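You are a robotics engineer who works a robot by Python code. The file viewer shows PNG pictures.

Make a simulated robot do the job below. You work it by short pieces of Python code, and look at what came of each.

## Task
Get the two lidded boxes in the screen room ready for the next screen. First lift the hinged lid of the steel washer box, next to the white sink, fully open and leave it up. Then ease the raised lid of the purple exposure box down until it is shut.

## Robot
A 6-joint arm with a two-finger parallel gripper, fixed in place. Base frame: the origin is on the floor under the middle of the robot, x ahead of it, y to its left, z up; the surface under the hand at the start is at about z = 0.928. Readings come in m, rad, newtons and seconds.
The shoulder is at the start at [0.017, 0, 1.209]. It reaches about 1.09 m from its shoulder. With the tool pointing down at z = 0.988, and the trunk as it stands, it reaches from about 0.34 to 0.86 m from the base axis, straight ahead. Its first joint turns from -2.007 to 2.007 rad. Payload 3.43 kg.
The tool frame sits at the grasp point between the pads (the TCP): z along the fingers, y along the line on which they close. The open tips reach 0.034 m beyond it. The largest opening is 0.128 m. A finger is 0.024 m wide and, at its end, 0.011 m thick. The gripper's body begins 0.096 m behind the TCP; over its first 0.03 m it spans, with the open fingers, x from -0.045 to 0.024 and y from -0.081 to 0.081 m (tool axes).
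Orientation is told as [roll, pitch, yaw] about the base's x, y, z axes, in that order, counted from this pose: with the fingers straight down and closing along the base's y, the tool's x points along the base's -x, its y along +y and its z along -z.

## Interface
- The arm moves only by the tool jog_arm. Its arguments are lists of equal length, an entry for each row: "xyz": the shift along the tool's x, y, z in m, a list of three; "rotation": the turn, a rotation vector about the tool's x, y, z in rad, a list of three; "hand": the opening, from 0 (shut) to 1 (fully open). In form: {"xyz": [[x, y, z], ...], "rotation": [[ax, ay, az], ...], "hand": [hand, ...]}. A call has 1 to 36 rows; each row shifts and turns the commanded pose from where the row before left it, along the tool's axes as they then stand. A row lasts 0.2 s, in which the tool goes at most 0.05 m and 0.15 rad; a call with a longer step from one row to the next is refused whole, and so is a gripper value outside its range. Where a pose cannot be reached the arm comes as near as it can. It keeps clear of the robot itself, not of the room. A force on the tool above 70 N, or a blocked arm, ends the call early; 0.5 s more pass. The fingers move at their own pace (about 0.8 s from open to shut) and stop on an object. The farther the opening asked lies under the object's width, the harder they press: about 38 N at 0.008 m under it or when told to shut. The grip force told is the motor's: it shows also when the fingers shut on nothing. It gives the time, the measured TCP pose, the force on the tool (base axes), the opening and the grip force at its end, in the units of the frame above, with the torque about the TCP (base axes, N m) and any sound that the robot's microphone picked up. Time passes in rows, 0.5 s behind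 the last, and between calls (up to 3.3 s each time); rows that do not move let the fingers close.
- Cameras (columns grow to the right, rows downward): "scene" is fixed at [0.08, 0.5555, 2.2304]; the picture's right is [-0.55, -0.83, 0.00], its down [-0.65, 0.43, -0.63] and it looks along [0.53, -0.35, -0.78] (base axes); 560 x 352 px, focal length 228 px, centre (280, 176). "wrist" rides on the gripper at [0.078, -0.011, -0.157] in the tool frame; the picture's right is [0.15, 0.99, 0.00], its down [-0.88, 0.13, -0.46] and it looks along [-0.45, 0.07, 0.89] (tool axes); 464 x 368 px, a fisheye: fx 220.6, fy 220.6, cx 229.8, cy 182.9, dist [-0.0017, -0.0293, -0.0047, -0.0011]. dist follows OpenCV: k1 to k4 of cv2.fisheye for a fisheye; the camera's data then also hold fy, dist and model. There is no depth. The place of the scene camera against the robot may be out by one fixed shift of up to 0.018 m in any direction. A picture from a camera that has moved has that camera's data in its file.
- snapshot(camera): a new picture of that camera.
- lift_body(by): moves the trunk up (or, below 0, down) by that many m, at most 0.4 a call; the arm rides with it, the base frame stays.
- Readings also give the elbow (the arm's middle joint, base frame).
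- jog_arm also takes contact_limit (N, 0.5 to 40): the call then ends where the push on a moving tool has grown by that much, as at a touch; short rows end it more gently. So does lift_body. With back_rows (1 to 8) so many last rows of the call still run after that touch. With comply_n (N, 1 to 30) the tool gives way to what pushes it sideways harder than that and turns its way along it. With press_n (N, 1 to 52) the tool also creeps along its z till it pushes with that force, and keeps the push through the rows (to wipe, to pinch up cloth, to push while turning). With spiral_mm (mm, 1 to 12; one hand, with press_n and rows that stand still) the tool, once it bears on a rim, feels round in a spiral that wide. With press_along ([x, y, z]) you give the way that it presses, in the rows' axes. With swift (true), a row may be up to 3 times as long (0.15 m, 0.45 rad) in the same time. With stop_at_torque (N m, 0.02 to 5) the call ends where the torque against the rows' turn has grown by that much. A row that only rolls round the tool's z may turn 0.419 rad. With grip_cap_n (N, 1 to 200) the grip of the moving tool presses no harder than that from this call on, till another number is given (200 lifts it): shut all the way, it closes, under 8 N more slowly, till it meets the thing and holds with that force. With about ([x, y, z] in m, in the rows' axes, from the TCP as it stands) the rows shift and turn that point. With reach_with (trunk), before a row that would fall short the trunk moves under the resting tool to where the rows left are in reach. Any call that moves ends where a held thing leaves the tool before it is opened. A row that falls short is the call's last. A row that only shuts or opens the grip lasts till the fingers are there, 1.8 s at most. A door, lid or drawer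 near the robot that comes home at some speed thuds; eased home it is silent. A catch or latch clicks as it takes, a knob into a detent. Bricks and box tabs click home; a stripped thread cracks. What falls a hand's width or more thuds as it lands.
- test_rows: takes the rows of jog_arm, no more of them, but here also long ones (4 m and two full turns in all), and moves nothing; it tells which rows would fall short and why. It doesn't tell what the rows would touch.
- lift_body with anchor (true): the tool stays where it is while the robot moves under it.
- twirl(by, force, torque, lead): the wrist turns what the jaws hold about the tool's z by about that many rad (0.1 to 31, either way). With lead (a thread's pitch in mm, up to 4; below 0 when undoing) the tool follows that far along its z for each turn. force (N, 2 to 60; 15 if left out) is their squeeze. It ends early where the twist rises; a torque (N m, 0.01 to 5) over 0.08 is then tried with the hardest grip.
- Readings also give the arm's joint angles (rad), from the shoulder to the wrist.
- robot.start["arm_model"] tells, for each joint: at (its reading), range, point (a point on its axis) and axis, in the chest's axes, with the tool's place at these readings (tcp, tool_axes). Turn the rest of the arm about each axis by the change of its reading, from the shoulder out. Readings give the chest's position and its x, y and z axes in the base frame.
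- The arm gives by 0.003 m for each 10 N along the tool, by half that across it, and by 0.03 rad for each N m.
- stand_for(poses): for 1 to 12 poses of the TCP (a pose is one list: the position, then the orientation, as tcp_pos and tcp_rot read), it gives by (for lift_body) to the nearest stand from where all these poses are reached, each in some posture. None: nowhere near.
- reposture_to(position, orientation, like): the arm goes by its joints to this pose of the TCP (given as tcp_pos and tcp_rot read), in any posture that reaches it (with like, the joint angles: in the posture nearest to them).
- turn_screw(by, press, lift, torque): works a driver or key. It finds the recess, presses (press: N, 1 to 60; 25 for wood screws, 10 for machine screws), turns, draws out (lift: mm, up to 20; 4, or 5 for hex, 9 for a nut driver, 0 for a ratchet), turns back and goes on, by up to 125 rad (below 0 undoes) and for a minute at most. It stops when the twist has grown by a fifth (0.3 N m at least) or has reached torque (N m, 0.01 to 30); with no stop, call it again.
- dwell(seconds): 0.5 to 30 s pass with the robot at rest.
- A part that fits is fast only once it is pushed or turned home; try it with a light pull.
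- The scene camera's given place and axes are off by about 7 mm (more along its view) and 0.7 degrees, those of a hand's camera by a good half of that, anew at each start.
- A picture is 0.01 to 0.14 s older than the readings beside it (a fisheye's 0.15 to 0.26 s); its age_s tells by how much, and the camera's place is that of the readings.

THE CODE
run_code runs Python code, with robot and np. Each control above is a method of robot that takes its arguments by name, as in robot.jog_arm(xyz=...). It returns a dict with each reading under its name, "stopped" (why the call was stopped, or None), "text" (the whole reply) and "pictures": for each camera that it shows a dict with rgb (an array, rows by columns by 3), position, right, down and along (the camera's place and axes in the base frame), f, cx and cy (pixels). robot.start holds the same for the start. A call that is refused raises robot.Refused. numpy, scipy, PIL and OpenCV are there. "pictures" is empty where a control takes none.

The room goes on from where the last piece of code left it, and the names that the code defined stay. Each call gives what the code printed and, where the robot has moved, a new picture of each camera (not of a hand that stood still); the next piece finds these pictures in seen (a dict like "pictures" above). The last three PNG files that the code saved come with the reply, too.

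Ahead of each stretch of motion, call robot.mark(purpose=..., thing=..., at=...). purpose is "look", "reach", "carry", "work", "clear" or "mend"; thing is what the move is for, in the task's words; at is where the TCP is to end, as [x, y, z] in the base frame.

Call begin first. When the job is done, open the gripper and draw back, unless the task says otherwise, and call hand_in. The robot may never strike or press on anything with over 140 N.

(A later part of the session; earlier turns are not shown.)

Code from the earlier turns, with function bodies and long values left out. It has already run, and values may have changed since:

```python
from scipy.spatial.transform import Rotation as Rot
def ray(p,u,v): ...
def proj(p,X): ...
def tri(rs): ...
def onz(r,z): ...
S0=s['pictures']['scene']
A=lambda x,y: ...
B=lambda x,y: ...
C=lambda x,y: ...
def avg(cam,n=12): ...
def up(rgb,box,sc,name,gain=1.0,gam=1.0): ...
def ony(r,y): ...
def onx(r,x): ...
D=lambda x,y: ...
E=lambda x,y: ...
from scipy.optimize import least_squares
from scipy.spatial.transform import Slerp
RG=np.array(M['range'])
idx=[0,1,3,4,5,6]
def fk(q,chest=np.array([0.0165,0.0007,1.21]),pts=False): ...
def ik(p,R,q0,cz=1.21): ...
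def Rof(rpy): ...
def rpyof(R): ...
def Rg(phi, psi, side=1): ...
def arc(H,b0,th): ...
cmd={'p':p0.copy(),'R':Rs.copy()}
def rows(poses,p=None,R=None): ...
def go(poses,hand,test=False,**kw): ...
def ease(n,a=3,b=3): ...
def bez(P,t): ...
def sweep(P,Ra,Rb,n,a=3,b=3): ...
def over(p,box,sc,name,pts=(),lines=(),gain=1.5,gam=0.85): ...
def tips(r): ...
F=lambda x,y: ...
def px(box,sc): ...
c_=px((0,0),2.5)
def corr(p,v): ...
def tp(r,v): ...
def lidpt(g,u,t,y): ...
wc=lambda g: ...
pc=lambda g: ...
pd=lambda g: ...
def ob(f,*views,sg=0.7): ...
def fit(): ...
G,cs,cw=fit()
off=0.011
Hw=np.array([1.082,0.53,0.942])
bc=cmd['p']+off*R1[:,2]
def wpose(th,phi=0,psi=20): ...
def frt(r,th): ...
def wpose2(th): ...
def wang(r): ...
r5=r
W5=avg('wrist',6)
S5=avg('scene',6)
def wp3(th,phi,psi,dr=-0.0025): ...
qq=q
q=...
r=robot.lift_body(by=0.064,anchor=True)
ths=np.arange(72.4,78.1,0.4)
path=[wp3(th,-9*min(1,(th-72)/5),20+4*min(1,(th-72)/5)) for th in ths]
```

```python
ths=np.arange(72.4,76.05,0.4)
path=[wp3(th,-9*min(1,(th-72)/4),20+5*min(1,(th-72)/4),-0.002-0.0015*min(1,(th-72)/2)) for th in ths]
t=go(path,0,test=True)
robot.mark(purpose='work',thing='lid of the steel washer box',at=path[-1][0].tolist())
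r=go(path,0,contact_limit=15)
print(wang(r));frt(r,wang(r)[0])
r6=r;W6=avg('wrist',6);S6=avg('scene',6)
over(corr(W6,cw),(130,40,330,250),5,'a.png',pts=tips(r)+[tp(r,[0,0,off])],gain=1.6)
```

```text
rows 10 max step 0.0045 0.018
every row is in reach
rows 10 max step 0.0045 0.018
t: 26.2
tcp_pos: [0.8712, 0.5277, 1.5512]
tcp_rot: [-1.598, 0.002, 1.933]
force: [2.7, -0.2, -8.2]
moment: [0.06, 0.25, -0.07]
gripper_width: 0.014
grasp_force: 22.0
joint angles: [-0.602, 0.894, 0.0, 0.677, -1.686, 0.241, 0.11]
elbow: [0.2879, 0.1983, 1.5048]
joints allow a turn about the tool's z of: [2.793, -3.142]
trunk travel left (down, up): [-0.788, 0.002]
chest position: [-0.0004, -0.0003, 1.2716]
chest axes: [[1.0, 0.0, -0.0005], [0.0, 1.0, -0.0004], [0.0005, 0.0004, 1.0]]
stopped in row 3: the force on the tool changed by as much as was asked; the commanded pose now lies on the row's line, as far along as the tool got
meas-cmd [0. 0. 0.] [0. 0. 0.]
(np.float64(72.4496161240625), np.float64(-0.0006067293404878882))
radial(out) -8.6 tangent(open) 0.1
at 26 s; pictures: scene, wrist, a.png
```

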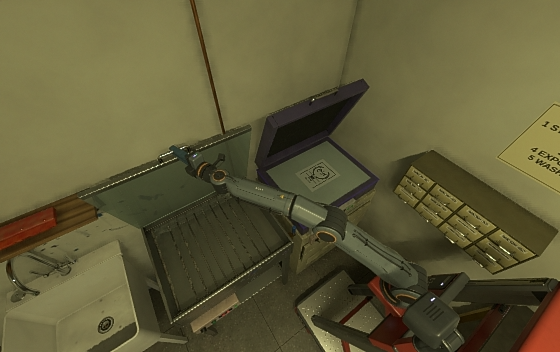

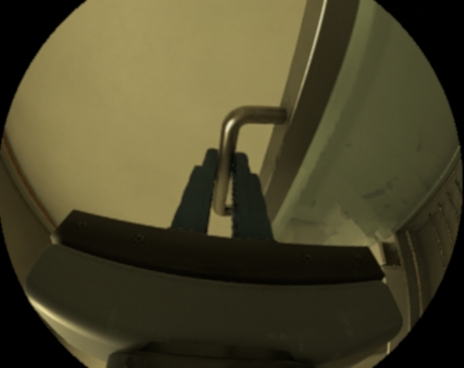

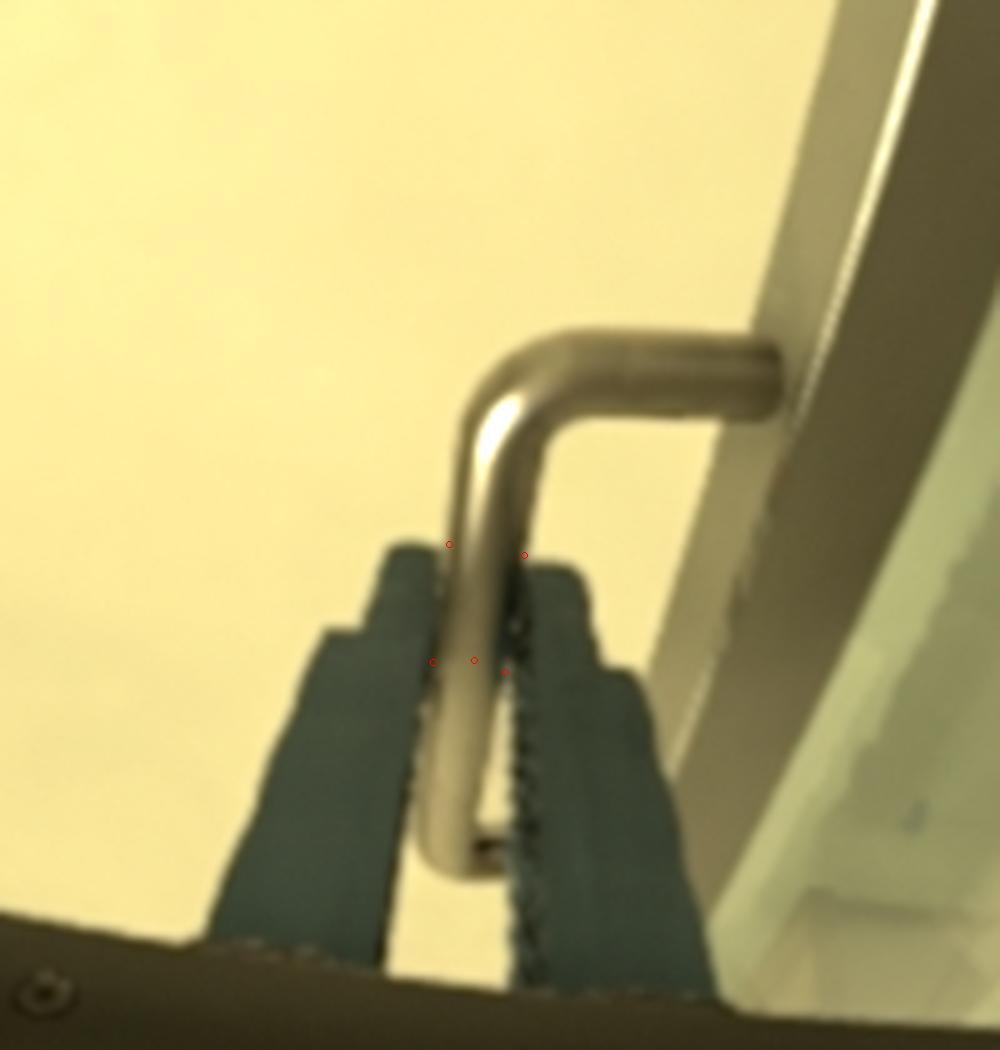

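```python
th0,dr0=wang(r6)
cmd['p'],cmd['R']=np.array(r6['tcp_pos']),Rof(r6['tcp_rot'])
b_now=tp(r6,[0,0,off]);sl=Slerp([0,1],Rot.from_matrix([cmd['R'],Rg(-9,25,-1)]))
path=[]
for t in ease(13,3,1):
    R=sl(min(t,1)).as_matrix();path.append((arc(Hw,b_now,(75.9-th0)*t)-off*R[:,2],R))
robot.mark(purpose='work',thing='lid of the steel washer box',at=path[-1][0].tolist())
r=go(path,0,contact_limit=25)
print(wang(r));frt(r,wang(r)[0])
r7=r;W7=avg('wrist',6);S7=avg('scene',6)
over(corr(W7,cw),(130,40,330,250),5,'a.png',pts=tips(r)+[tp(r,[0,0,off])],gain=1.6)
up(np.concatenate([x['rgb'][115:165,150:265] for x in (S5,S6,S7)],0),(0,0,115,150),8,'b.png',1.6,0.8)
```

```text
rows 13 max step 0.0035 0.014
t: 27.9
tcp_pos: [0.8755, 0.5298, 1.551]
tcp_rot: [-1.615, 0.007, 1.955]
force: [1.6, 2.9, -8.0]
moment: [0.03, 0.18, 0.1]
gripper_width: 0.014
grasp_force: 22.1
joint angles: [-0.595, 0.911, 0.0, 0.654, -1.756, 0.215, 0.173]
elbow: [0.296, 0.1995, 1.496]
joints allow a turn about the tool's z of: [2.793, -3.142]
trunk travel left (down, up): [-0.788, 0.002]
chest position: [-0.0003, -0.0001, 1.2716]
chest axes: [[1.0, -0.0001, -0.0005], [0.0001, 1.0, -0.0005], [0.0005, 0.0005, 1.0]]
stopped in row 6: the force on the tool changed by as much as was asked; the commanded pose now lies on the row's line, as far along as the tool got
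meas-cmd [0. 0. 0.] [0. 0. 0.]
(np.float64(72.80662953276178), np.float64(-0.0019207380037760124))
radial(out) -8.1 tangent(open) -0.8
at 28 s; pictures: scene, wrist, a.png, b.png
```

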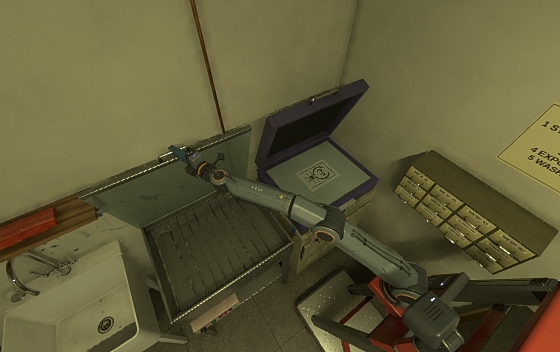

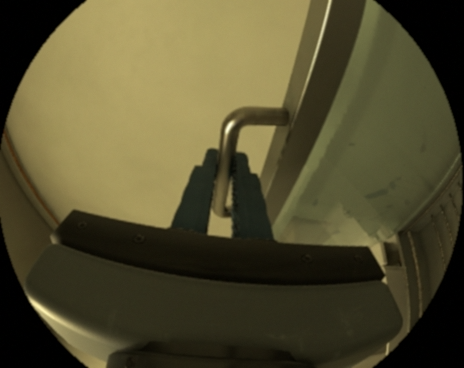

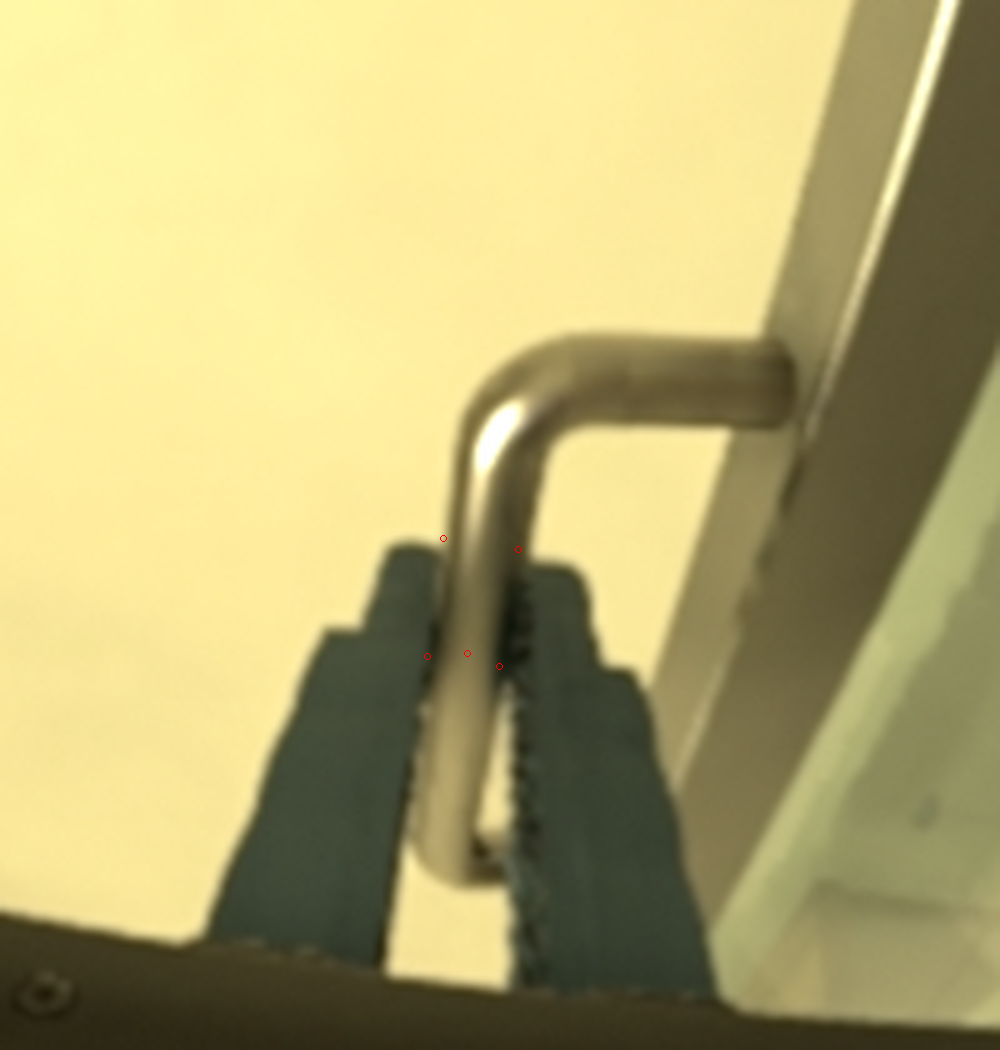

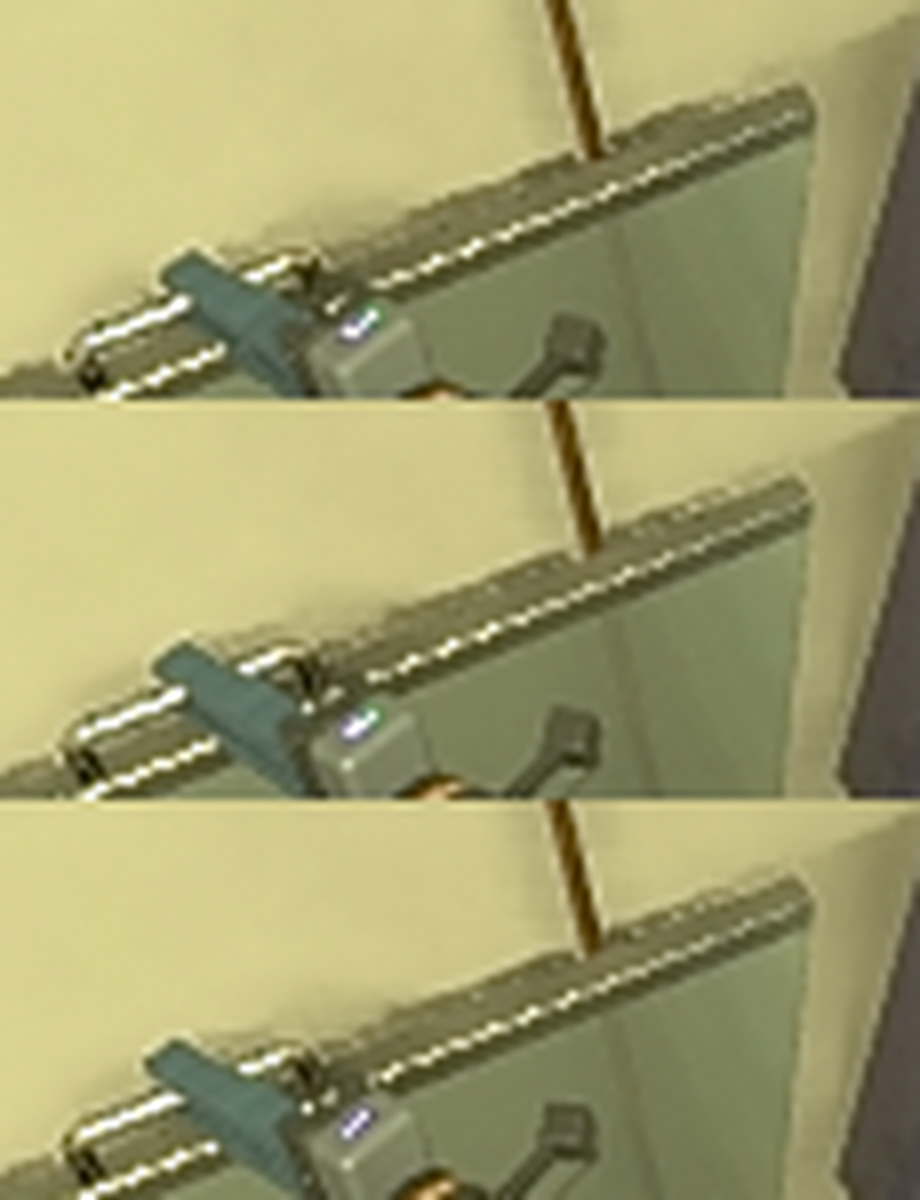

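```python
k_=px((150,115),8)
ob(tp(r5,[0,-.018,.034]),(S0,k_(177,260)))
ob(tp(r7,[0,-.018,.034]),(S0,k_(161,1049-800)))
G,cs,cw=fit()
def hinge(g):
    a=np.radians(g['ang']);Rm=np.array([[np.cos(a),np.sin(a)],[-np.sin(a),np.cos(a)]])
    return np.linalg.solve(np.eye(2)-Rm,np.array([g['lx'],g['lz']])-Rm@np.array([g['pxb'],g['pz']+.001]))
bp=np.array(lidpt(G,pd(G)+G['ph'],G['pht'],pc(G)));h=hinge(G);print('bar',bp,'hinge',h)
bp[1]=-0.265;Hp=np.array([h[0],bp[1],h[1]]);print('closed',arc(Hp,bp,-G['ang']))
CH=np.array(r7['chest position'])
def ik(p,R,q0):
    def f(x):
        q=np.zeros(7);q[idx]=x;pp,RR=fk(q,CH)
        return np.r_[pp-p,0.3*Rot.from_matrix(RR@R.T).as_rotvec()]
    r=least_squares(f,np.clip(np.array(q0)[idx],RG[idx,0]+1e-4,RG[idx,1]-1e-4),bounds=(RG[idx,0],RG[idx,1]))
    q=np.zeros(7);q[idx]=r.x;return q,np.linalg.norm(r.fun)
pa,Ra=cmd['p'].copy(),cmd['R'].copy()
Rb=Rg(8,18,-1);pb=np.array([0.71,0.40,1.555])
back=sweep([pa,pa-0.13*Ra[:,2],pb],Ra,Ra,9,2,2)
sl=Slerp([0,1],Rot.from_matrix([Ra,Rb]))
back=[(p,sl(np.clip((i-2)/6,0,1)).as_matrix()) for i,(p,_) in enumerate(back)]
q=np.array(r7['joint angles'])
for p,R in back:
    q,e=ik(p,R,q);print(p,q,round(e,4))
qb=q
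R2=Rg(10,0,-1);pre2=bp-0.095*R2[:,2]
qp,e=ik(pre2,R2,[0.4,0.4,0,1.1,-1.9,-0.5,0.4]);print('pre',pre2,qp,e)
for t in np.linspace(0,1,9):
    p,R=fk(qb+(qp-qb)*t,CH);print(round(t,2),p+0.034*R[:,2],R[:,2])
q=qp
for th in range(0,71,10):
    q,e=ik(arc(Hp,bp,-th)-off*R2[:,2],R2,q);print('p',th,q,round(e,4),fk(q,CH,True)[2][3])
```

```text
None [1.0845 0.1708 0.9395] [ 0.5894 -1.2286]
fisheye [0.4397 0.483  0.9333] [ 0.5841 -3.0609]
fisheye [0.4839 0.483  0.9333] [0.5613 1.3284]
fisheye [0.4839 0.483  0.9333] [-0.6368  1.5185]
fisheye [0.5284 0.0686 0.9231] [-1.8556 -0.7725]
fisheye [0.5738 0.0231 0.9231] [1.2431 1.4143]
fisheye [0.3876 0.4993 0.9595] [ 0.6869 -1.7943]
fisheye [0.3875 0.4994 0.8985] [ 0.6277 -1.5591]
fisheye [0.6583 0.1873 1.298 ] [-0.3828  1.3606]
scene [ 0.0032  0.0013  0.0051 -0.0027  0.0071  0.0037] wrist [ 0.0058  0.003   0.0011 -0.0017 -0.0064 -0.0041]
wxf=0.4835(0.0022), wxb=1.0844(0.0076), wyr=0.1716(0.0030), wyl=0.9105(0.0038), wz=0.9395(0.0045), hx=0.4393(0.0023), hz=0.9333(0.0008), hl=0.0577(0.0013), pxf=0.5283(0.0027), pxb=1.1015(0.0068), pyl=0.0690(0.0047), pyr=-0.6268(0.0092), pz=0.9231(0.0080), gw=0.0454(0.0020), ang=67.8249(0.4914), lx=1.0682(0.0077), lz=0.9590(0.0087), lt=0.0684(0.0041), ph=0.0424(0.0043), pht=0.0412(0.0041), phl=0.0916(0.0025), yaw=-0.0008(0.0041), s1x=1.1524(0.0057), s1y=0.7941(0.0057), s1z=1.0915(0.0038), s2y=0.5857(0.0051), s2z=1.0440(0.0035)
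bar [ 0.8739 -0.2789  1.5446] hinge [1.1108 0.9663]
closed [ 0.4859 -0.265   0.9653]
[0.8642 0.5251 1.5505] [-0.5988  0.8547  0.      0.7592 -1.9564  0.2313  0.3784] 0.0
[0.8426 0.5152 1.5497] [-0.6042  0.7628  0.      0.9253 -2.1989  0.2723  0.6291] 0.0
[0.8129 0.4993 1.549 ] [-0.6096  0.6548  0.      1.113  -2.3804  0.3291  0.8199] 0.0
[0.7861 0.4821 1.5489] [-0.6157  0.564   0.      1.2459 -2.3641  0.35    0.8229] 0.0
[0.7625 0.4636 1.5495] [-0.6178  0.4839  0.      1.3541 -2.3313  0.3579  0.808 ] 0.0
[0.7419 0.4437 1.5507] [-0.6152  0.4118  0.      1.4435 -2.288   0.3551  0.7807] 0.0
[0.7244 0.4225 1.5525] [-0.6074  0.346   0.      1.5177 -2.2353  0.343   0.7419] 0.0
[0.7145 0.4076 1.5541] [-0.6004  0.3053  0.      1.5537 -2.1462  0.3249  0.6647] 0.0
[0.71  0.4   1.555] [-0.5978  0.2863  0.      1.5601 -2.0184  0.3095  0.5483] 0.0
pre [ 0.7804 -0.265   1.5611] [ 0.4607  0.3346  0.      1.4529 -1.5248 -0.4537 -0.1373] 1.2660222782691915e-09
0.0 [0.742  0.4105 1.5505] [ 0.9418  0.309  -0.1324]
0.12 [0.7852 0.3315 1.5385] [ 0.9493  0.2565 -0.1819]
0.25 [0.8184 0.2492 1.5298] [ 0.9525  0.2108 -0.2197]
0.38 [0.8419 0.1647 1.5247] [ 0.9543  0.1713 -0.2449]
0.5 [0.8557 0.0787 1.5233] [ 0.9567  0.1364 -0.257 ]
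0.62 [ 0.8599 -0.008   1.5257] [ 0.9611  0.104  -0.2557]
0.75 [ 0.8544 -0.0947  1.5319] [ 0.9678  0.0719 -0.2411]
0.88 [ 0.8391 -0.1807  1.5418] [ 0.9762  0.0378 -0.2135]
1.0 [ 0.8139 -0.265   1.5552] [ 0.9848 -0.     -0.1736]
p 0 [ 0.4058  0.5348  0.      1.1857 -1.665  -0.4012  0.0277] 0.0 [ 0.2287 -0.0986  1.6121]
p 10 [ 0.4714  0.3353  0.      1.608  -1.2321 -0.4941 -0.469 ] 0.0 [ 0.1572 -0.0805  1.6548]
p 20 [ 0.5491  0.2269  0.      1.9283 -1.0159 -0.6495 -0.7673] 0.0 [ 0.1143 -0.0703  1.6717]
p 30 [ 0.6357  0.2146  0.      2.1763 -0.9032 -0.84   -0.9957] 0.0 [ 0.1038 -0.0771  1.6733]
p 40 [ 0.7232  0.3212  0.      2.3452 -0.8461 -1.0562 -1.2156] 0.0 [ 0.1282 -0.1137  1.6572]
p 50 [ 0.7987  0.5506  0.      2.4124 -0.83   -1.2736 -1.4374] 0.0 [ 0.1773 -0.1826  1.6081]
p 60 [ 0.8473  0.851   0.      2.3631 -0.8391 -1.4445 -1.6256] 0.0 [ 0.2265 -0.2571  1.5177]
p 70 [ 0.8584  1.1494  0.      2.2086 -0.8416 -1.5394 -1.7342] 0.0 [ 0.261  -0.3029  1.4061]
at 28 s; pictures: none, as the robot has not moved
```

```python
pb=np.array([0.65,0.37,1.59])
robot.mark(purpose='clear',thing='lid of the steel washer box',at=pb.tolist())
r=go([(pa,Ra)],0.29)
r8=r;W8=avg('wrist',6);S8=avg('scene',6)
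over(corr(W8,cw),(130,40,330,250),5,'a.png',pts=tips(r)+[tp(r,[0,0,off])],gain=1.6)
up(np.concatenate([x['rgb'][115:165,150:265] for x in (S7,S8)],0),(0,0,115,100),8,'b.png',1.6,0.8)
```

```text
rows 1 max step 0.0 0.0
t: 30.4
tcp_pos: [0.8749, 0.5282, 1.55]
tcp_rot: [-1.615, 0.01, 1.944]
force: [0.4, 0.5, 1.2]
mean force: [-0.02, 0.04, -2.75]
moment: [0.01, 0.03, 0.02]
gripper_width: 0.0369
grasp_force: 0.0
joint angles: [-0.599, 0.913, 0.0, 0.654, -1.749, 0.227, 0.161]
elbow: [0.2943, 0.2008, 1.4954]
joints allow a turn about the tool's z of: [2.793, -3.142]
trunk travel left (down, up): [-0.788, 0.002]
chest position: [-0.0011, -0.0006, 1.2716]
chest axes: [[1.0, 0.0, 0.0], [0.0, 1.0, -0.0001], [0.0, 0.0001, 1.0]]
meas-cmd [-0.0006 -0.0016 -0.001 ] [-0.0028 -0.0011 -0.011 ]
at 30 s; pictures: scene, wrist, a.png, b.png
```

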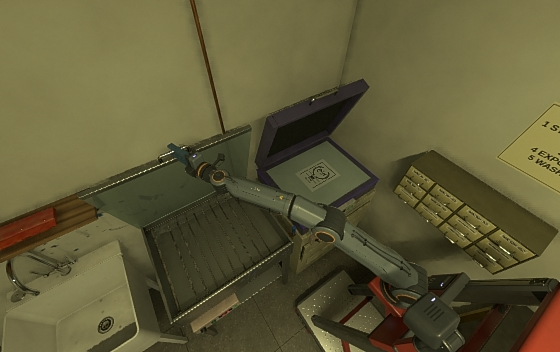

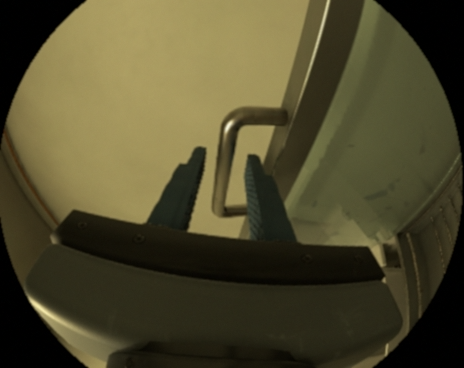

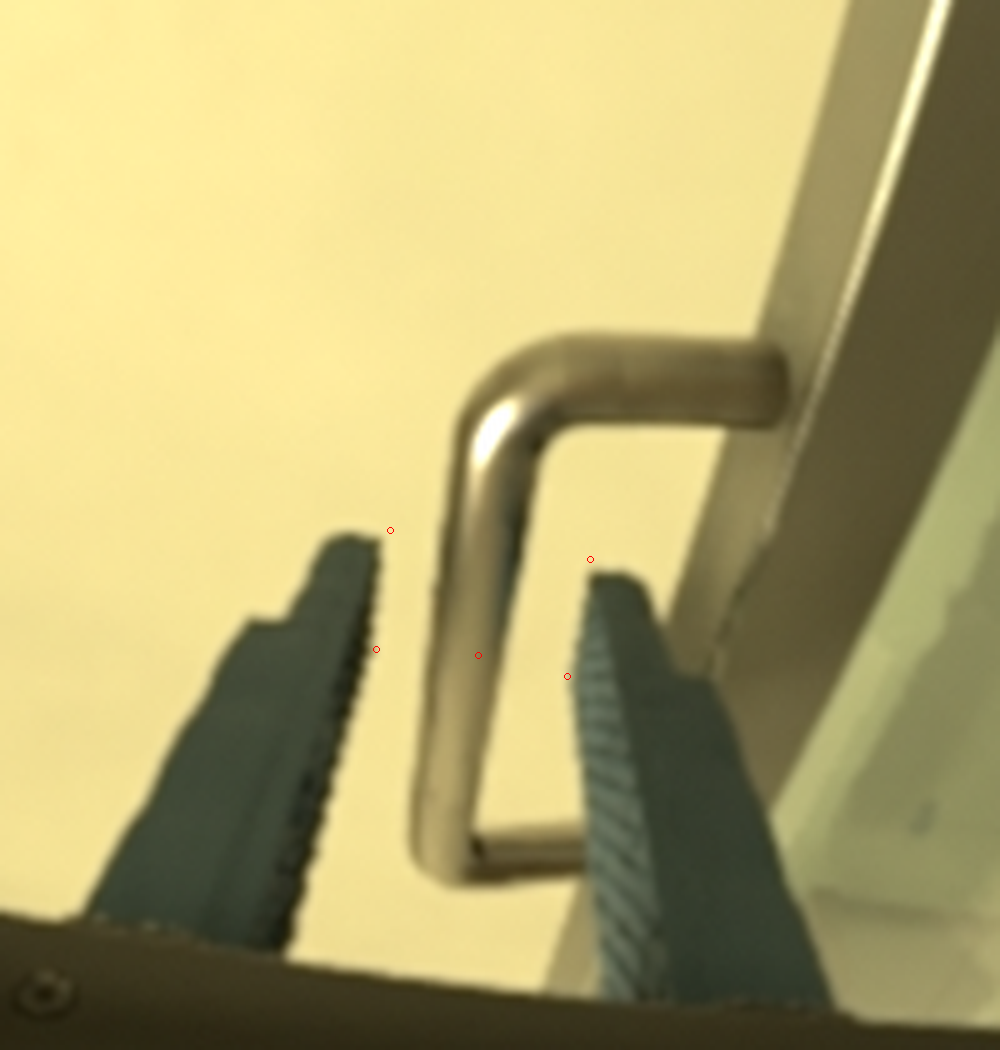

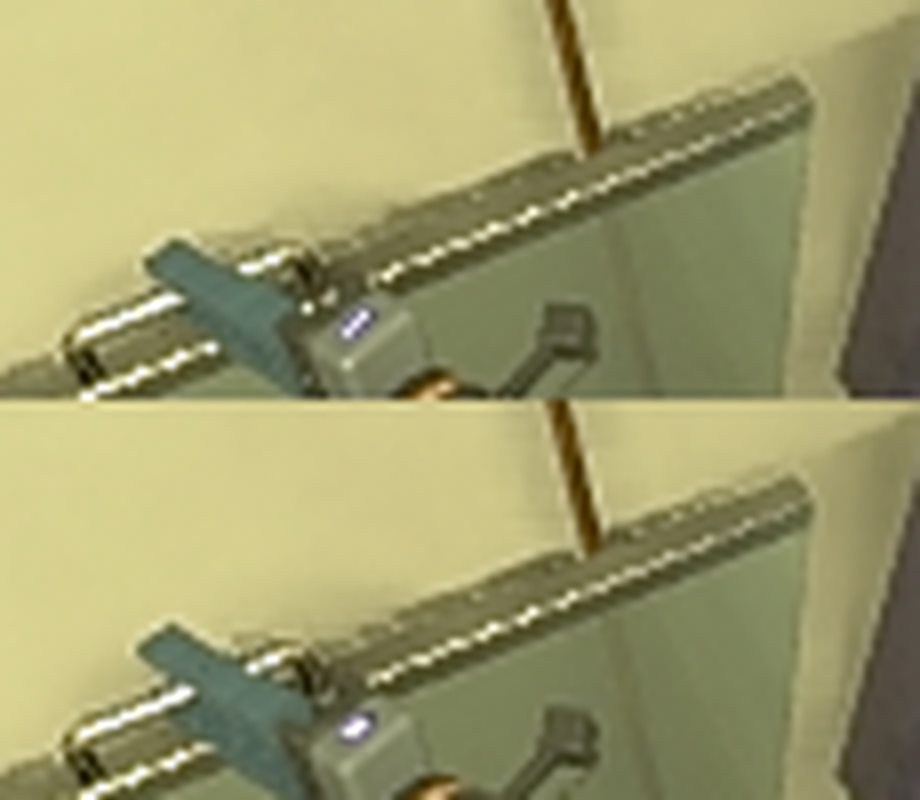

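```python
def sync(r): cmd['p'],cmd['R']=np.array(r['tcp_pos']),Rof(r['tcp_rot'])
sync(r8);pa,Ra=cmd['p'].copy(),cmd['R'].copy()
Rb=Rg(6,15,-1)
back=sweep([pa,pa-0.17*Ra[:,2],pb],Ra,Ra,10,2,1)
sl=Slerp([0,1],Rot.from_matrix([Ra,Rb]))
back=[(p,sl(np.clip((i-1)/8,0,1)).as_matrix()) for i,(p,_) in enumerate(back)]
q=np.array(r8['joint angles'])
for p,R in back: q,e=ik(p,R,q)
qb=q;pre2=bp-0.155*R2[:,2]+[0,0,0.008]
qp,e=ik(pre2,R2,[0.4,0.4,0,1.1,-1.9,-0.5,0.4]);print(qb,pre2,qp)
T=np.array([(lambda p,R:p+0.034*R[:,2])(*fk(qb+(qp-qb)*t,CH)) for t in np.linspace(0,1,9)]);print(T)
assert T[:,0].max()<0.81 and T[:,2].min()>1.535
go(back,0.29)
robot.mark(purpose='reach',thing='handle of the purple exposure box lid',at=pre2.tolist())
r=robot.reposture_to(position=pre2.tolist(),orientation=rpyof(R2).tolist(),like=qp.tolist());print(r['text']);sync(r)
r9=r;W9=avg('wrist',6);S9=avg('scene',6)
g=G
L=[(lidpt(g,pd(g),t,g['pyl']),lidpt(g,pd(g),t,g['pyr'])) for t in (0,g['lt'])]+[(lidpt(g,pd(g)+g['ph'],g['pht'],pc(g)+g['phl']),lidpt(g,pd(g)+g['ph'],g['pht'],pc(g)-g['phl']))]
over(corr(W9,cw),(0,0,464,368),2.5,'a.png',lines=L,gain=1.6)
up(W9['rgb'],(150,20,330,260),4.5,'b.png',1.6,0.85)
```

```text
[-0.641   0.1271  0.      1.7024 -1.9328  0.4033  0.4577] [ 0.7213 -0.265   1.5795] [ 0.509   0.2023  0.      1.5889 -1.532  -0.501  -0.1409]
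[[ 0.6827  0.3788  1.5866]
 [ 0.7269  0.3061  1.5721]
 [ 0.7613  0.2291  1.5609]
 [ 0.7857  0.1488  1.5534]
 [ 0.8001  0.0664  1.5498]
 [ 0.8043 -0.0171  1.55  ]
 [ 0.7983 -0.1009  1.5542]
 [ 0.7818 -0.1839  1.5621]
 [ 0.7548 -0.265   1.5736]]
rows 10 max step 0.0371 0.023
t: 33.0
tcp_pos: [0.649, 0.3676, 1.5887]
tcp_rot: [-1.469, -0.03, 1.835]
force: [-0.2, -0.2, 0.1]
moment: [0.01, -0.01, 0.0]
gripper_width: 0.0369
grasp_force: 0.1
joint angles: [-0.635, 0.124, 0.0, 1.712, -1.957, 0.398, 0.483]
elbow: [0.0716, 0.0526, 1.6822]
joints allow a turn about the tool's z of: [2.443, -3.491]
trunk travel left (down, up): [-0.788, 0.002]
chest position: [-0.0012, -0.0007, 1.2716]
chest axes: [[1.0, 0.0, 0.0001], [0.0, 1.0, 0.0], [-0.0001, 0.0, 1.0]]
meas-cmd [-0.001  -0.0024 -0.0013] [0.0027 0.0014 0.0038]
t: 36.6
tcp_pos: [0.7209, -0.2655, 1.5788]
tcp_rot: [-1.396, 0.001, 1.568]
force: [0.0, 0.3, 0.5]
moment: [0.02, -0.02, -0.03]
gripper_width: 0.0369
grasp_force: 0.0
joint angles: [0.508, 0.204, 0.0, 1.59, -1.524, -0.499, -0.15]
elbow: [0.1087, -0.0626, 1.6768]
trunk travel left (down, up): [-0.788, 0.002]
chest position: [-0.0011, -0.0007, 1.2716]
chest axes: [[1.0, 0.0, -0.0001], [0.0, 1.0, 0.0], [0.0001, 0.0, 1.0]]
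at 37 s; pictures: scene, wrist, a.png, b.png
```

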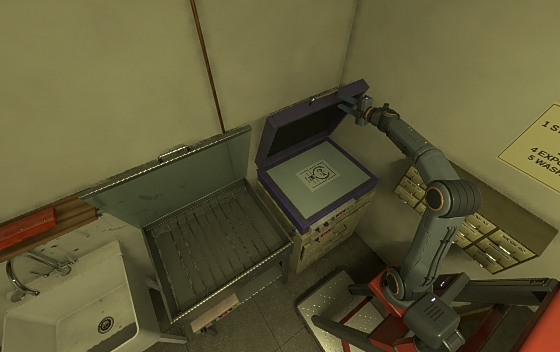

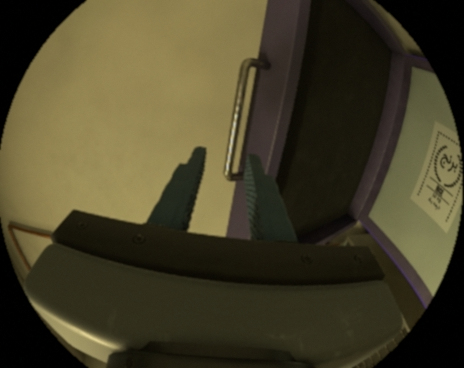

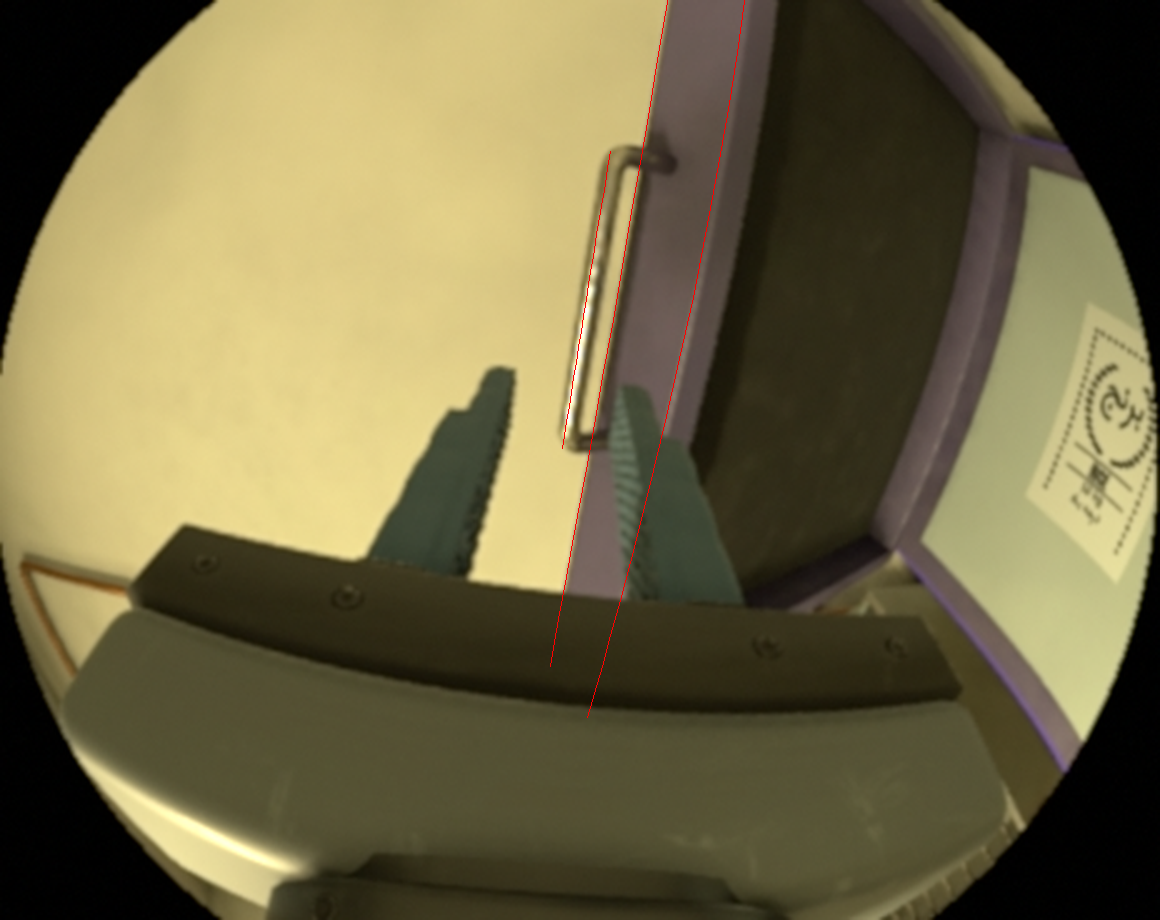

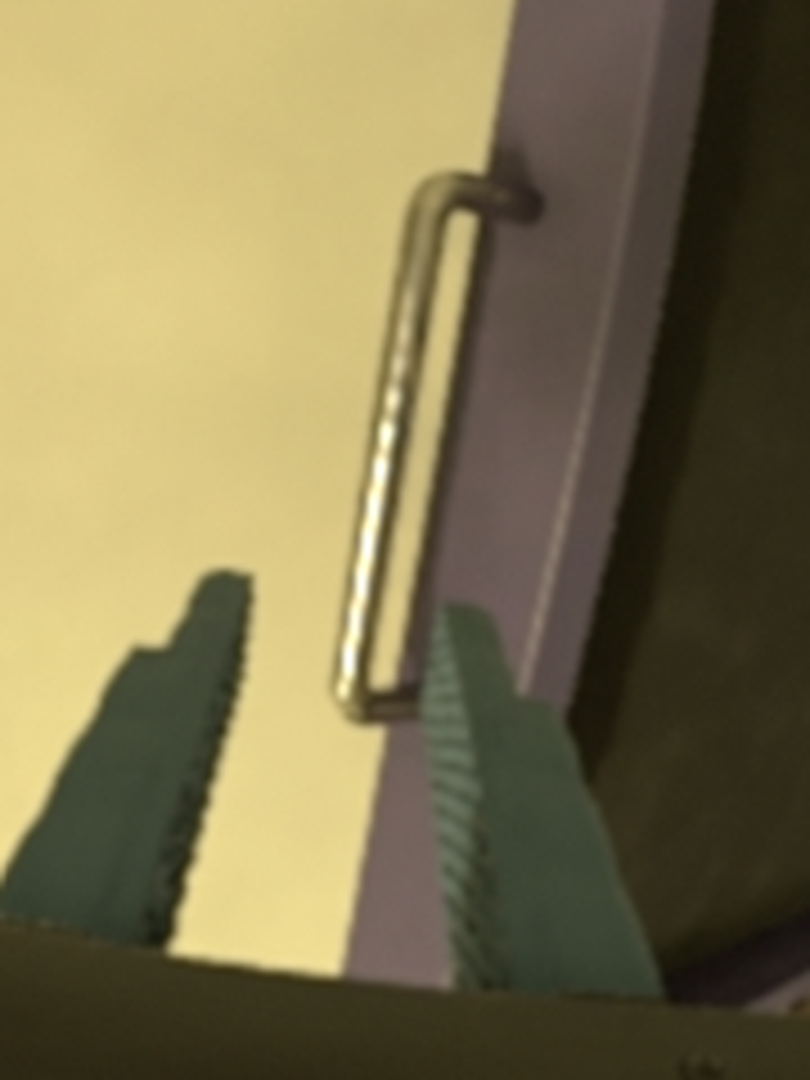

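```python
m_=px((150,20),4.5)
ob(lambda g:lidpt(g,pd(g)+g['ph'],g['pht'],pc(g)+g['phl']),(W9,m_(348,708)))
ob(lambda g:lidpt(g,pd(g)+g['ph'],g['pht'],pc(g)-g['phl']),(W9,m_(432,183)))
ob(lambda g:lidpt(g,pd(g),g['pht'],pc(g)-g['phl']),(W9,m_(530,205)))
ob(lambda g:[g['pxb']-g['gw'],g['pyl']-g['gw'],g['pz']],(W9,c_(921,541)))
ob(lambda g:[g['pxb']-g['gw'],g['pyr']+g['gw'],g['pz']],(W9,c_(1030,166)))
ob(lambda g:[g['pxb'],g['pyl'],g['pz']],(W9,c_(897,550)),sg=1)
ob(lambda g:lidpt(g,0,0,g['pyl']),(W9,c_(893,555)),sg=1.5)
G,cs,cw=fit()
bp=np.array(lidpt(G,pd(G)+G['ph'],G['pht'],pc(G)));h=hinge(G);Y=Rot.from_euler('z',G['yaw']);print('bar',bp,Y.apply(bp),'hinge',h)
Hp=Y.apply([h[0],bp[1],h[1]]);bp=Y.apply(bp);Hp[1]=bp[1];print('closed',arc(Hp,bp,-G['ang']))
up(W9['rgb'],(310,170,410,270),10,'a.png',2.2,0.75)
up(S9['rgb'],(240,140,290,190),20,'b.png',1.8,0.75)
over(corr(S9,cs),(300,80,380,130),12,'c.png',pts=[tp(r9,[0,y,.034]) for y in (-.025,.025)]+[bp])
go([(arc(Hp,bp,-th)-off*R2[:,2],R2) for th in range(0,71,3)]+[(arc(Hp,bp,-68)-0.15*R2[:,2],R2)],0.29,test=True);
```

```text
None [1.083  0.1703 0.9394] [ 0.5334 -1.2433]
fisheye [0.4395 0.4823 0.9335] [ 0.5335 -3.4561]
fisheye [0.4834 0.4823 0.9335] [0.635 1.276]
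fisheye [0.4834 0.4823 0.9335] [-0.6453  1.2868]
fisheye [0.5272 0.0675 0.9229] [-2.036 -0.878]
fisheye [0.5724 0.0223 0.9229] [1.2256 1.227 ]
fisheye [0.3876 0.4993 0.9595] [ 0.6291 -1.7457]
fisheye [0.3875 0.4994 0.8985] [ 0.6339 -1.5411]
fisheye [0.6583 0.1873 1.298 ] [-0.2798  1.4305]
fisheye [1.067  0.0671 0.9586] [-0.9768  1.9806]
scene [-0.0002 -0.0009  0.0061 -0.0045  0.0099  0.0028] wrist [ 0.0063  0.0035  0.0013  0.0007 -0.0083 -0.0037]
wxf=0.4831(0.0021), wxb=1.0828(0.0075), wyr=0.1712(0.0024), wyl=0.9095(0.0031), wz=0.9394(0.0043), hx=0.4391(0.0021), hz=0.9335(0.0007), hl=0.0577(0.0012), pxf=0.5272(0.0023), pxb=1.0986(0.0029), pyl=0.0679(0.0030), pyr=-0.6283(0.0035), pz=0.9229(0.0035), gw=0.0452(0.0018), ang=68.0336(0.4646), lx=1.0669(0.0034), lz=0.9586(0.0033), lt=0.0684(0.0041), ph=0.0401(0.0015), pht=0.0421(0.0039), phl=0.0907(0.0011), yaw=-0.0008(0.0031), s1x=1.1500(0.0051), s1y=0.7915(0.0045), s1z=1.0925(0.0034), s2y=0.5837(0.0040), s2z=1.0449(0.0032)
bar [ 0.8773 -0.2802  1.5414] [ 0.877  -0.2809  1.5414] hinge [1.1084 0.9647]
closed [ 0.4869 -0.2809  0.966 ]
rows 25 max step 0.1504 0.003
every row is in reach
at 37 s; pictures: scene, wrist, a.png, b.png, c.png
```

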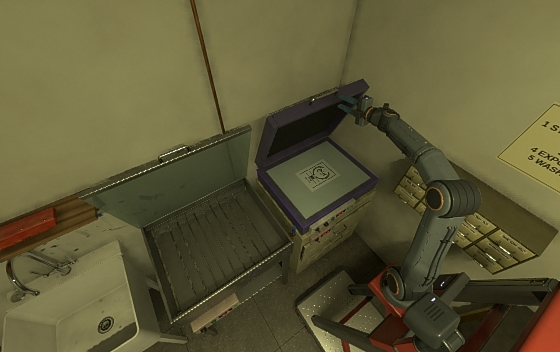

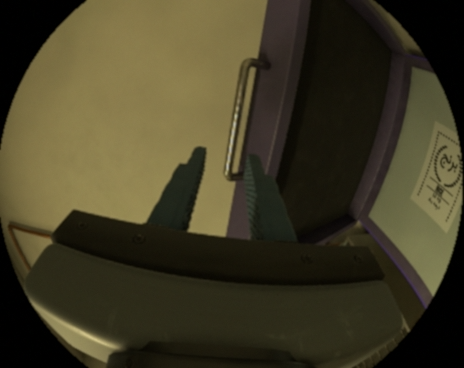

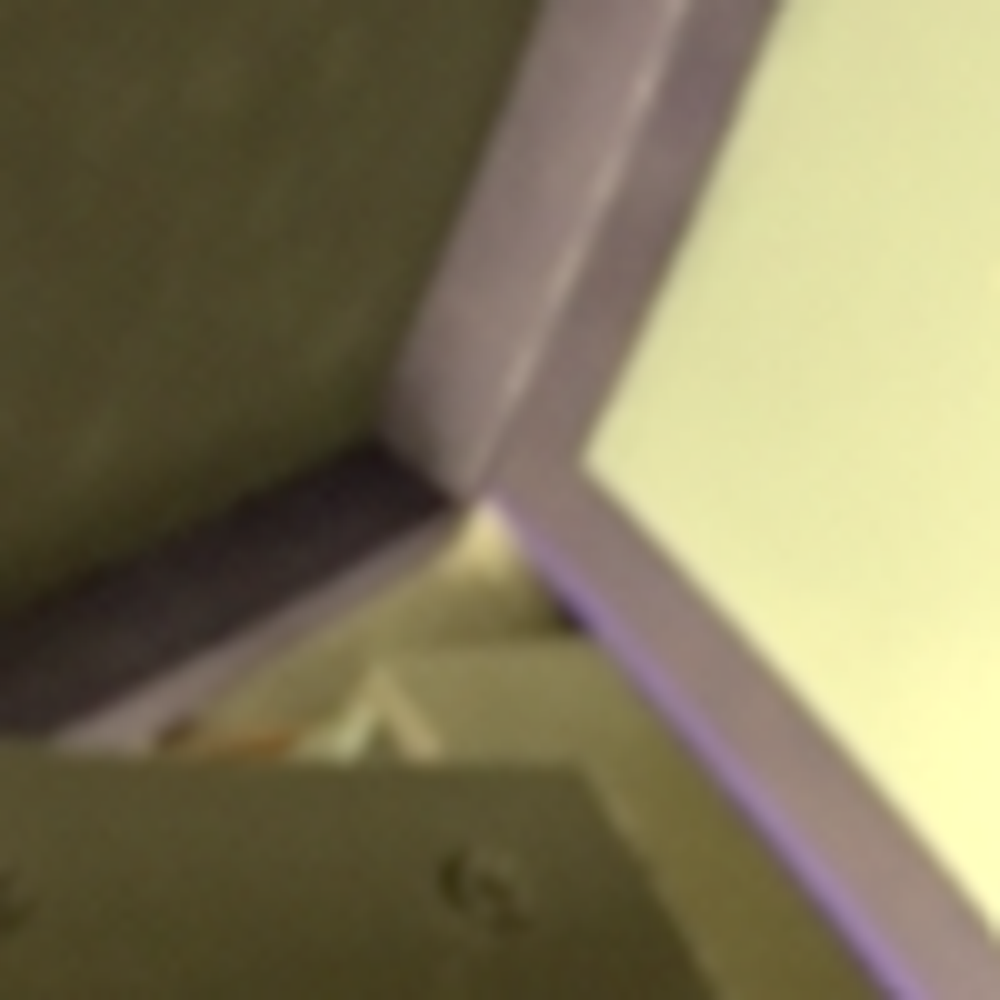

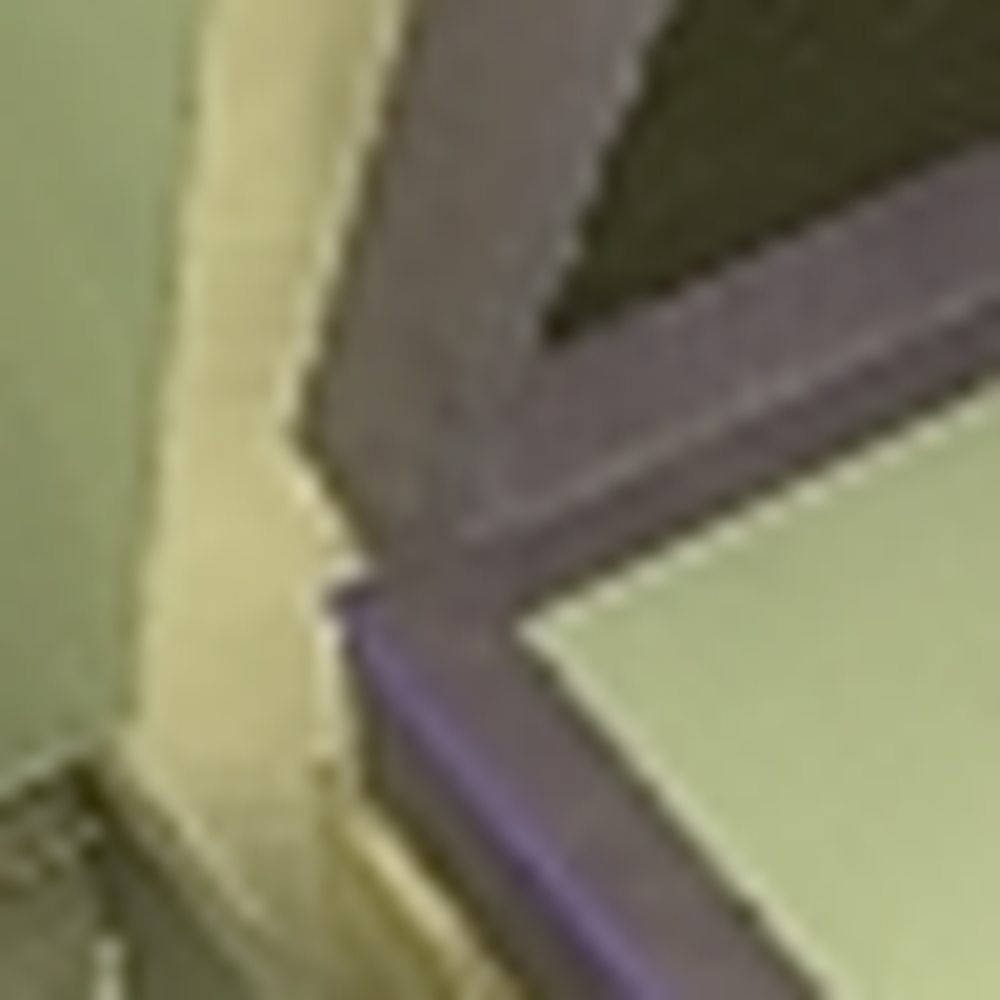

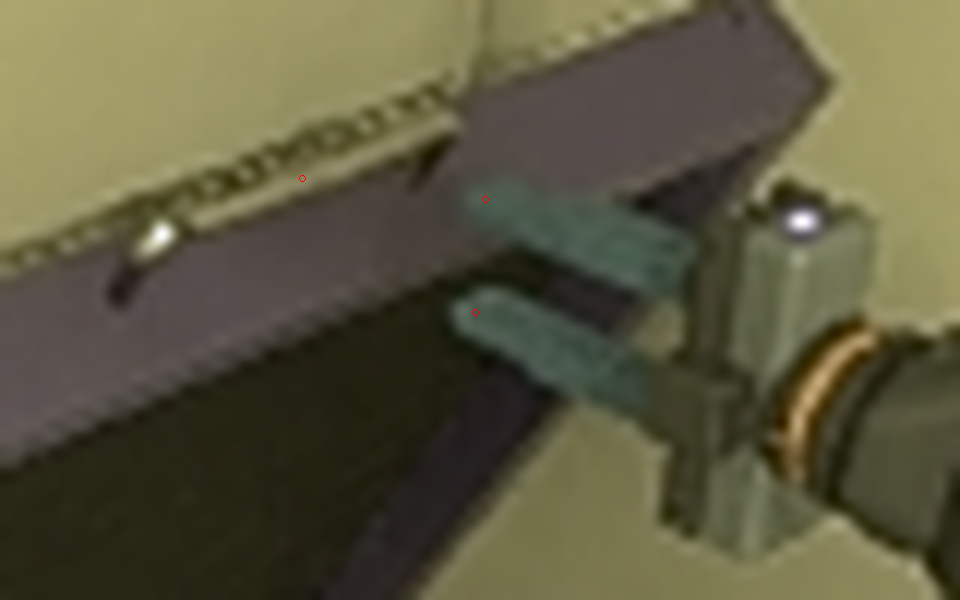

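```python
n_=px((300,80),12)
ob(tp(r9,[0,-.025,.034]),(S0,n_(475,197)));ob(tp(r9,[0,.025,.034]),(S0,n_(466,307)))
G,cs,cw=fit()
bp=np.array(lidpt(G,pd(G)+G['ph'],G['pht'],-0.273));h=hinge(G);Y=Rot.from_euler('z',G['yaw'])
Hp=Y.apply([h[0],bp[1],h[1]]);bp=Y.apply(bp);Hp[1]=bp[1];print(bp,Hp,'closed',arc(Hp,bp,-G['ang']))
assert abs(bp[0]-.877)<.006 and abs(bp[2]-1.5414)<.004
off=0.013
gp=bp-off*R2[:,2]+[0,0,0.001]
robot.mark(purpose='reach',thing='handle of the purple exposure box lid',at=gp.tolist())
path=sweep([cmd['p'],gp-0.06*R2[:,2],gp],cmd['R'],R2,8,1,2)
r=go(path,[.29,.29,.29,.26,.235,.235,.235,.235])
r10=r;W10=avg('wrist',6)
g=G
L=[(lidpt(g,pd(g),t,g['pyl']),lidpt(g,pd(g),t,g['pyr'])) for t in (0,g['lt'])]+[(lidpt(g,pd(g)+g['ph'],g['pht'],pc(g)+g['phl']),lidpt(g,pd(g)+g['ph'],g['pht'],pc(g)-g['phl']))]
over(corr(W10,cw),(150,20,350,260),4.5,'a.png',lines=L,pts=tips(r),gain=1.7)
```

```text
None [1.0839 0.1698 0.9392] [ 0.4803 -1.2233]
fisheye [0.4393 0.4824 0.9335] [ 0.5121 -3.3226]
fisheye [0.4833 0.4823 0.9335] [0.6457 1.2907]
fisheye [0.4833 0.4823 0.9335] [-0.6562  1.4096]
fisheye [0.5268 0.0673 0.923 ] [-2.044  -0.9453]
fisheye [0.572 0.022 0.923] [1.1573 1.193 ]
fisheye [0.3876 0.4993 0.9595] [ 0.6359 -1.7415]
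fisheye [0.3875 0.4994 0.8985] [ 0.6069 -1.5495]
fisheye [0.6583 0.1873 1.298 ] [-0.3025  1.4159]
fisheye [1.099  0.0665 0.923 ] [-0.9317 -1.0481]
fisheye [1.0669 0.0666 0.959 ] [-0.9414  1.9749]
scene [ 0.002   0.002   0.0049 -0.0025  0.0089  0.0048] wrist [ 0.0063  0.0036  0.0012  0.0014 -0.0087 -0.0036]
wxf=0.4826(0.0020), wxb=1.0837(0.0074), wyr=0.1714(0.0024), wyl=0.9099(0.0031), wz=0.9392(0.0043), hx=0.4386(0.0021), hz=0.9335(0.0007), hl=0.0576(0.0012), pxf=0.5267(0.0023), pxb=1.0989(0.0029), pyl=0.0681(0.0030), pyr=-0.6284(0.0035), pz=0.9230(0.0035), gw=0.0453(0.0018), ang=67.8499(0.4361), lx=1.0668(0.0034), lz=0.9590(0.0033), lt=0.0685(0.0040), ph=0.0399(0.0015), pht=0.0423(0.0038), phl=0.0902(0.0010), yaw=-0.0014(0.0031), s1x=1.1507(0.0051), s1y=0.7922(0.0045), s1z=1.0929(0.0034), s2y=0.5841(0.0041), s2z=1.0452(0.0032)
[ 0.8749 -0.2742  1.5419] [ 1.1085 -0.2742  0.9654] closed [ 0.4864 -0.2742  0.9664]
rows 8 max step 0.0251 0.0
t: 38.6
tcp_pos: [0.8625, -0.2739, 1.5442]
tcp_rot: [-1.397, 0.0, 1.573]
force: [0.5, -0.4, -0.5]
moment: [-0.03, -0.03, 0.01]
gripper_width: 0.0294
grasp_force: 0.0
joint angles: [0.421, 0.546, 0.0, 1.173, -1.665, -0.419, 0.023]
elbow: [0.229, -0.1029, 1.6076]
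joints allow a turn about the tool's z of: [2.967, -2.967]
trunk travel left (down, up): [-0.788, 0.002]
chest position: [-0.0011, -0.0008, 1.2716]
chest axes: [[1.0, 0.0, -0.0001], [0.0, 1.0, 0.0001], [0.0001, -0.0001, 1.0]]
meas-cmd [ 0.0004  0.0003 -0.001 ] [ 0.     -0.0007  0.0022]
at 39 s; pictures: scene, wrist, a.png
```

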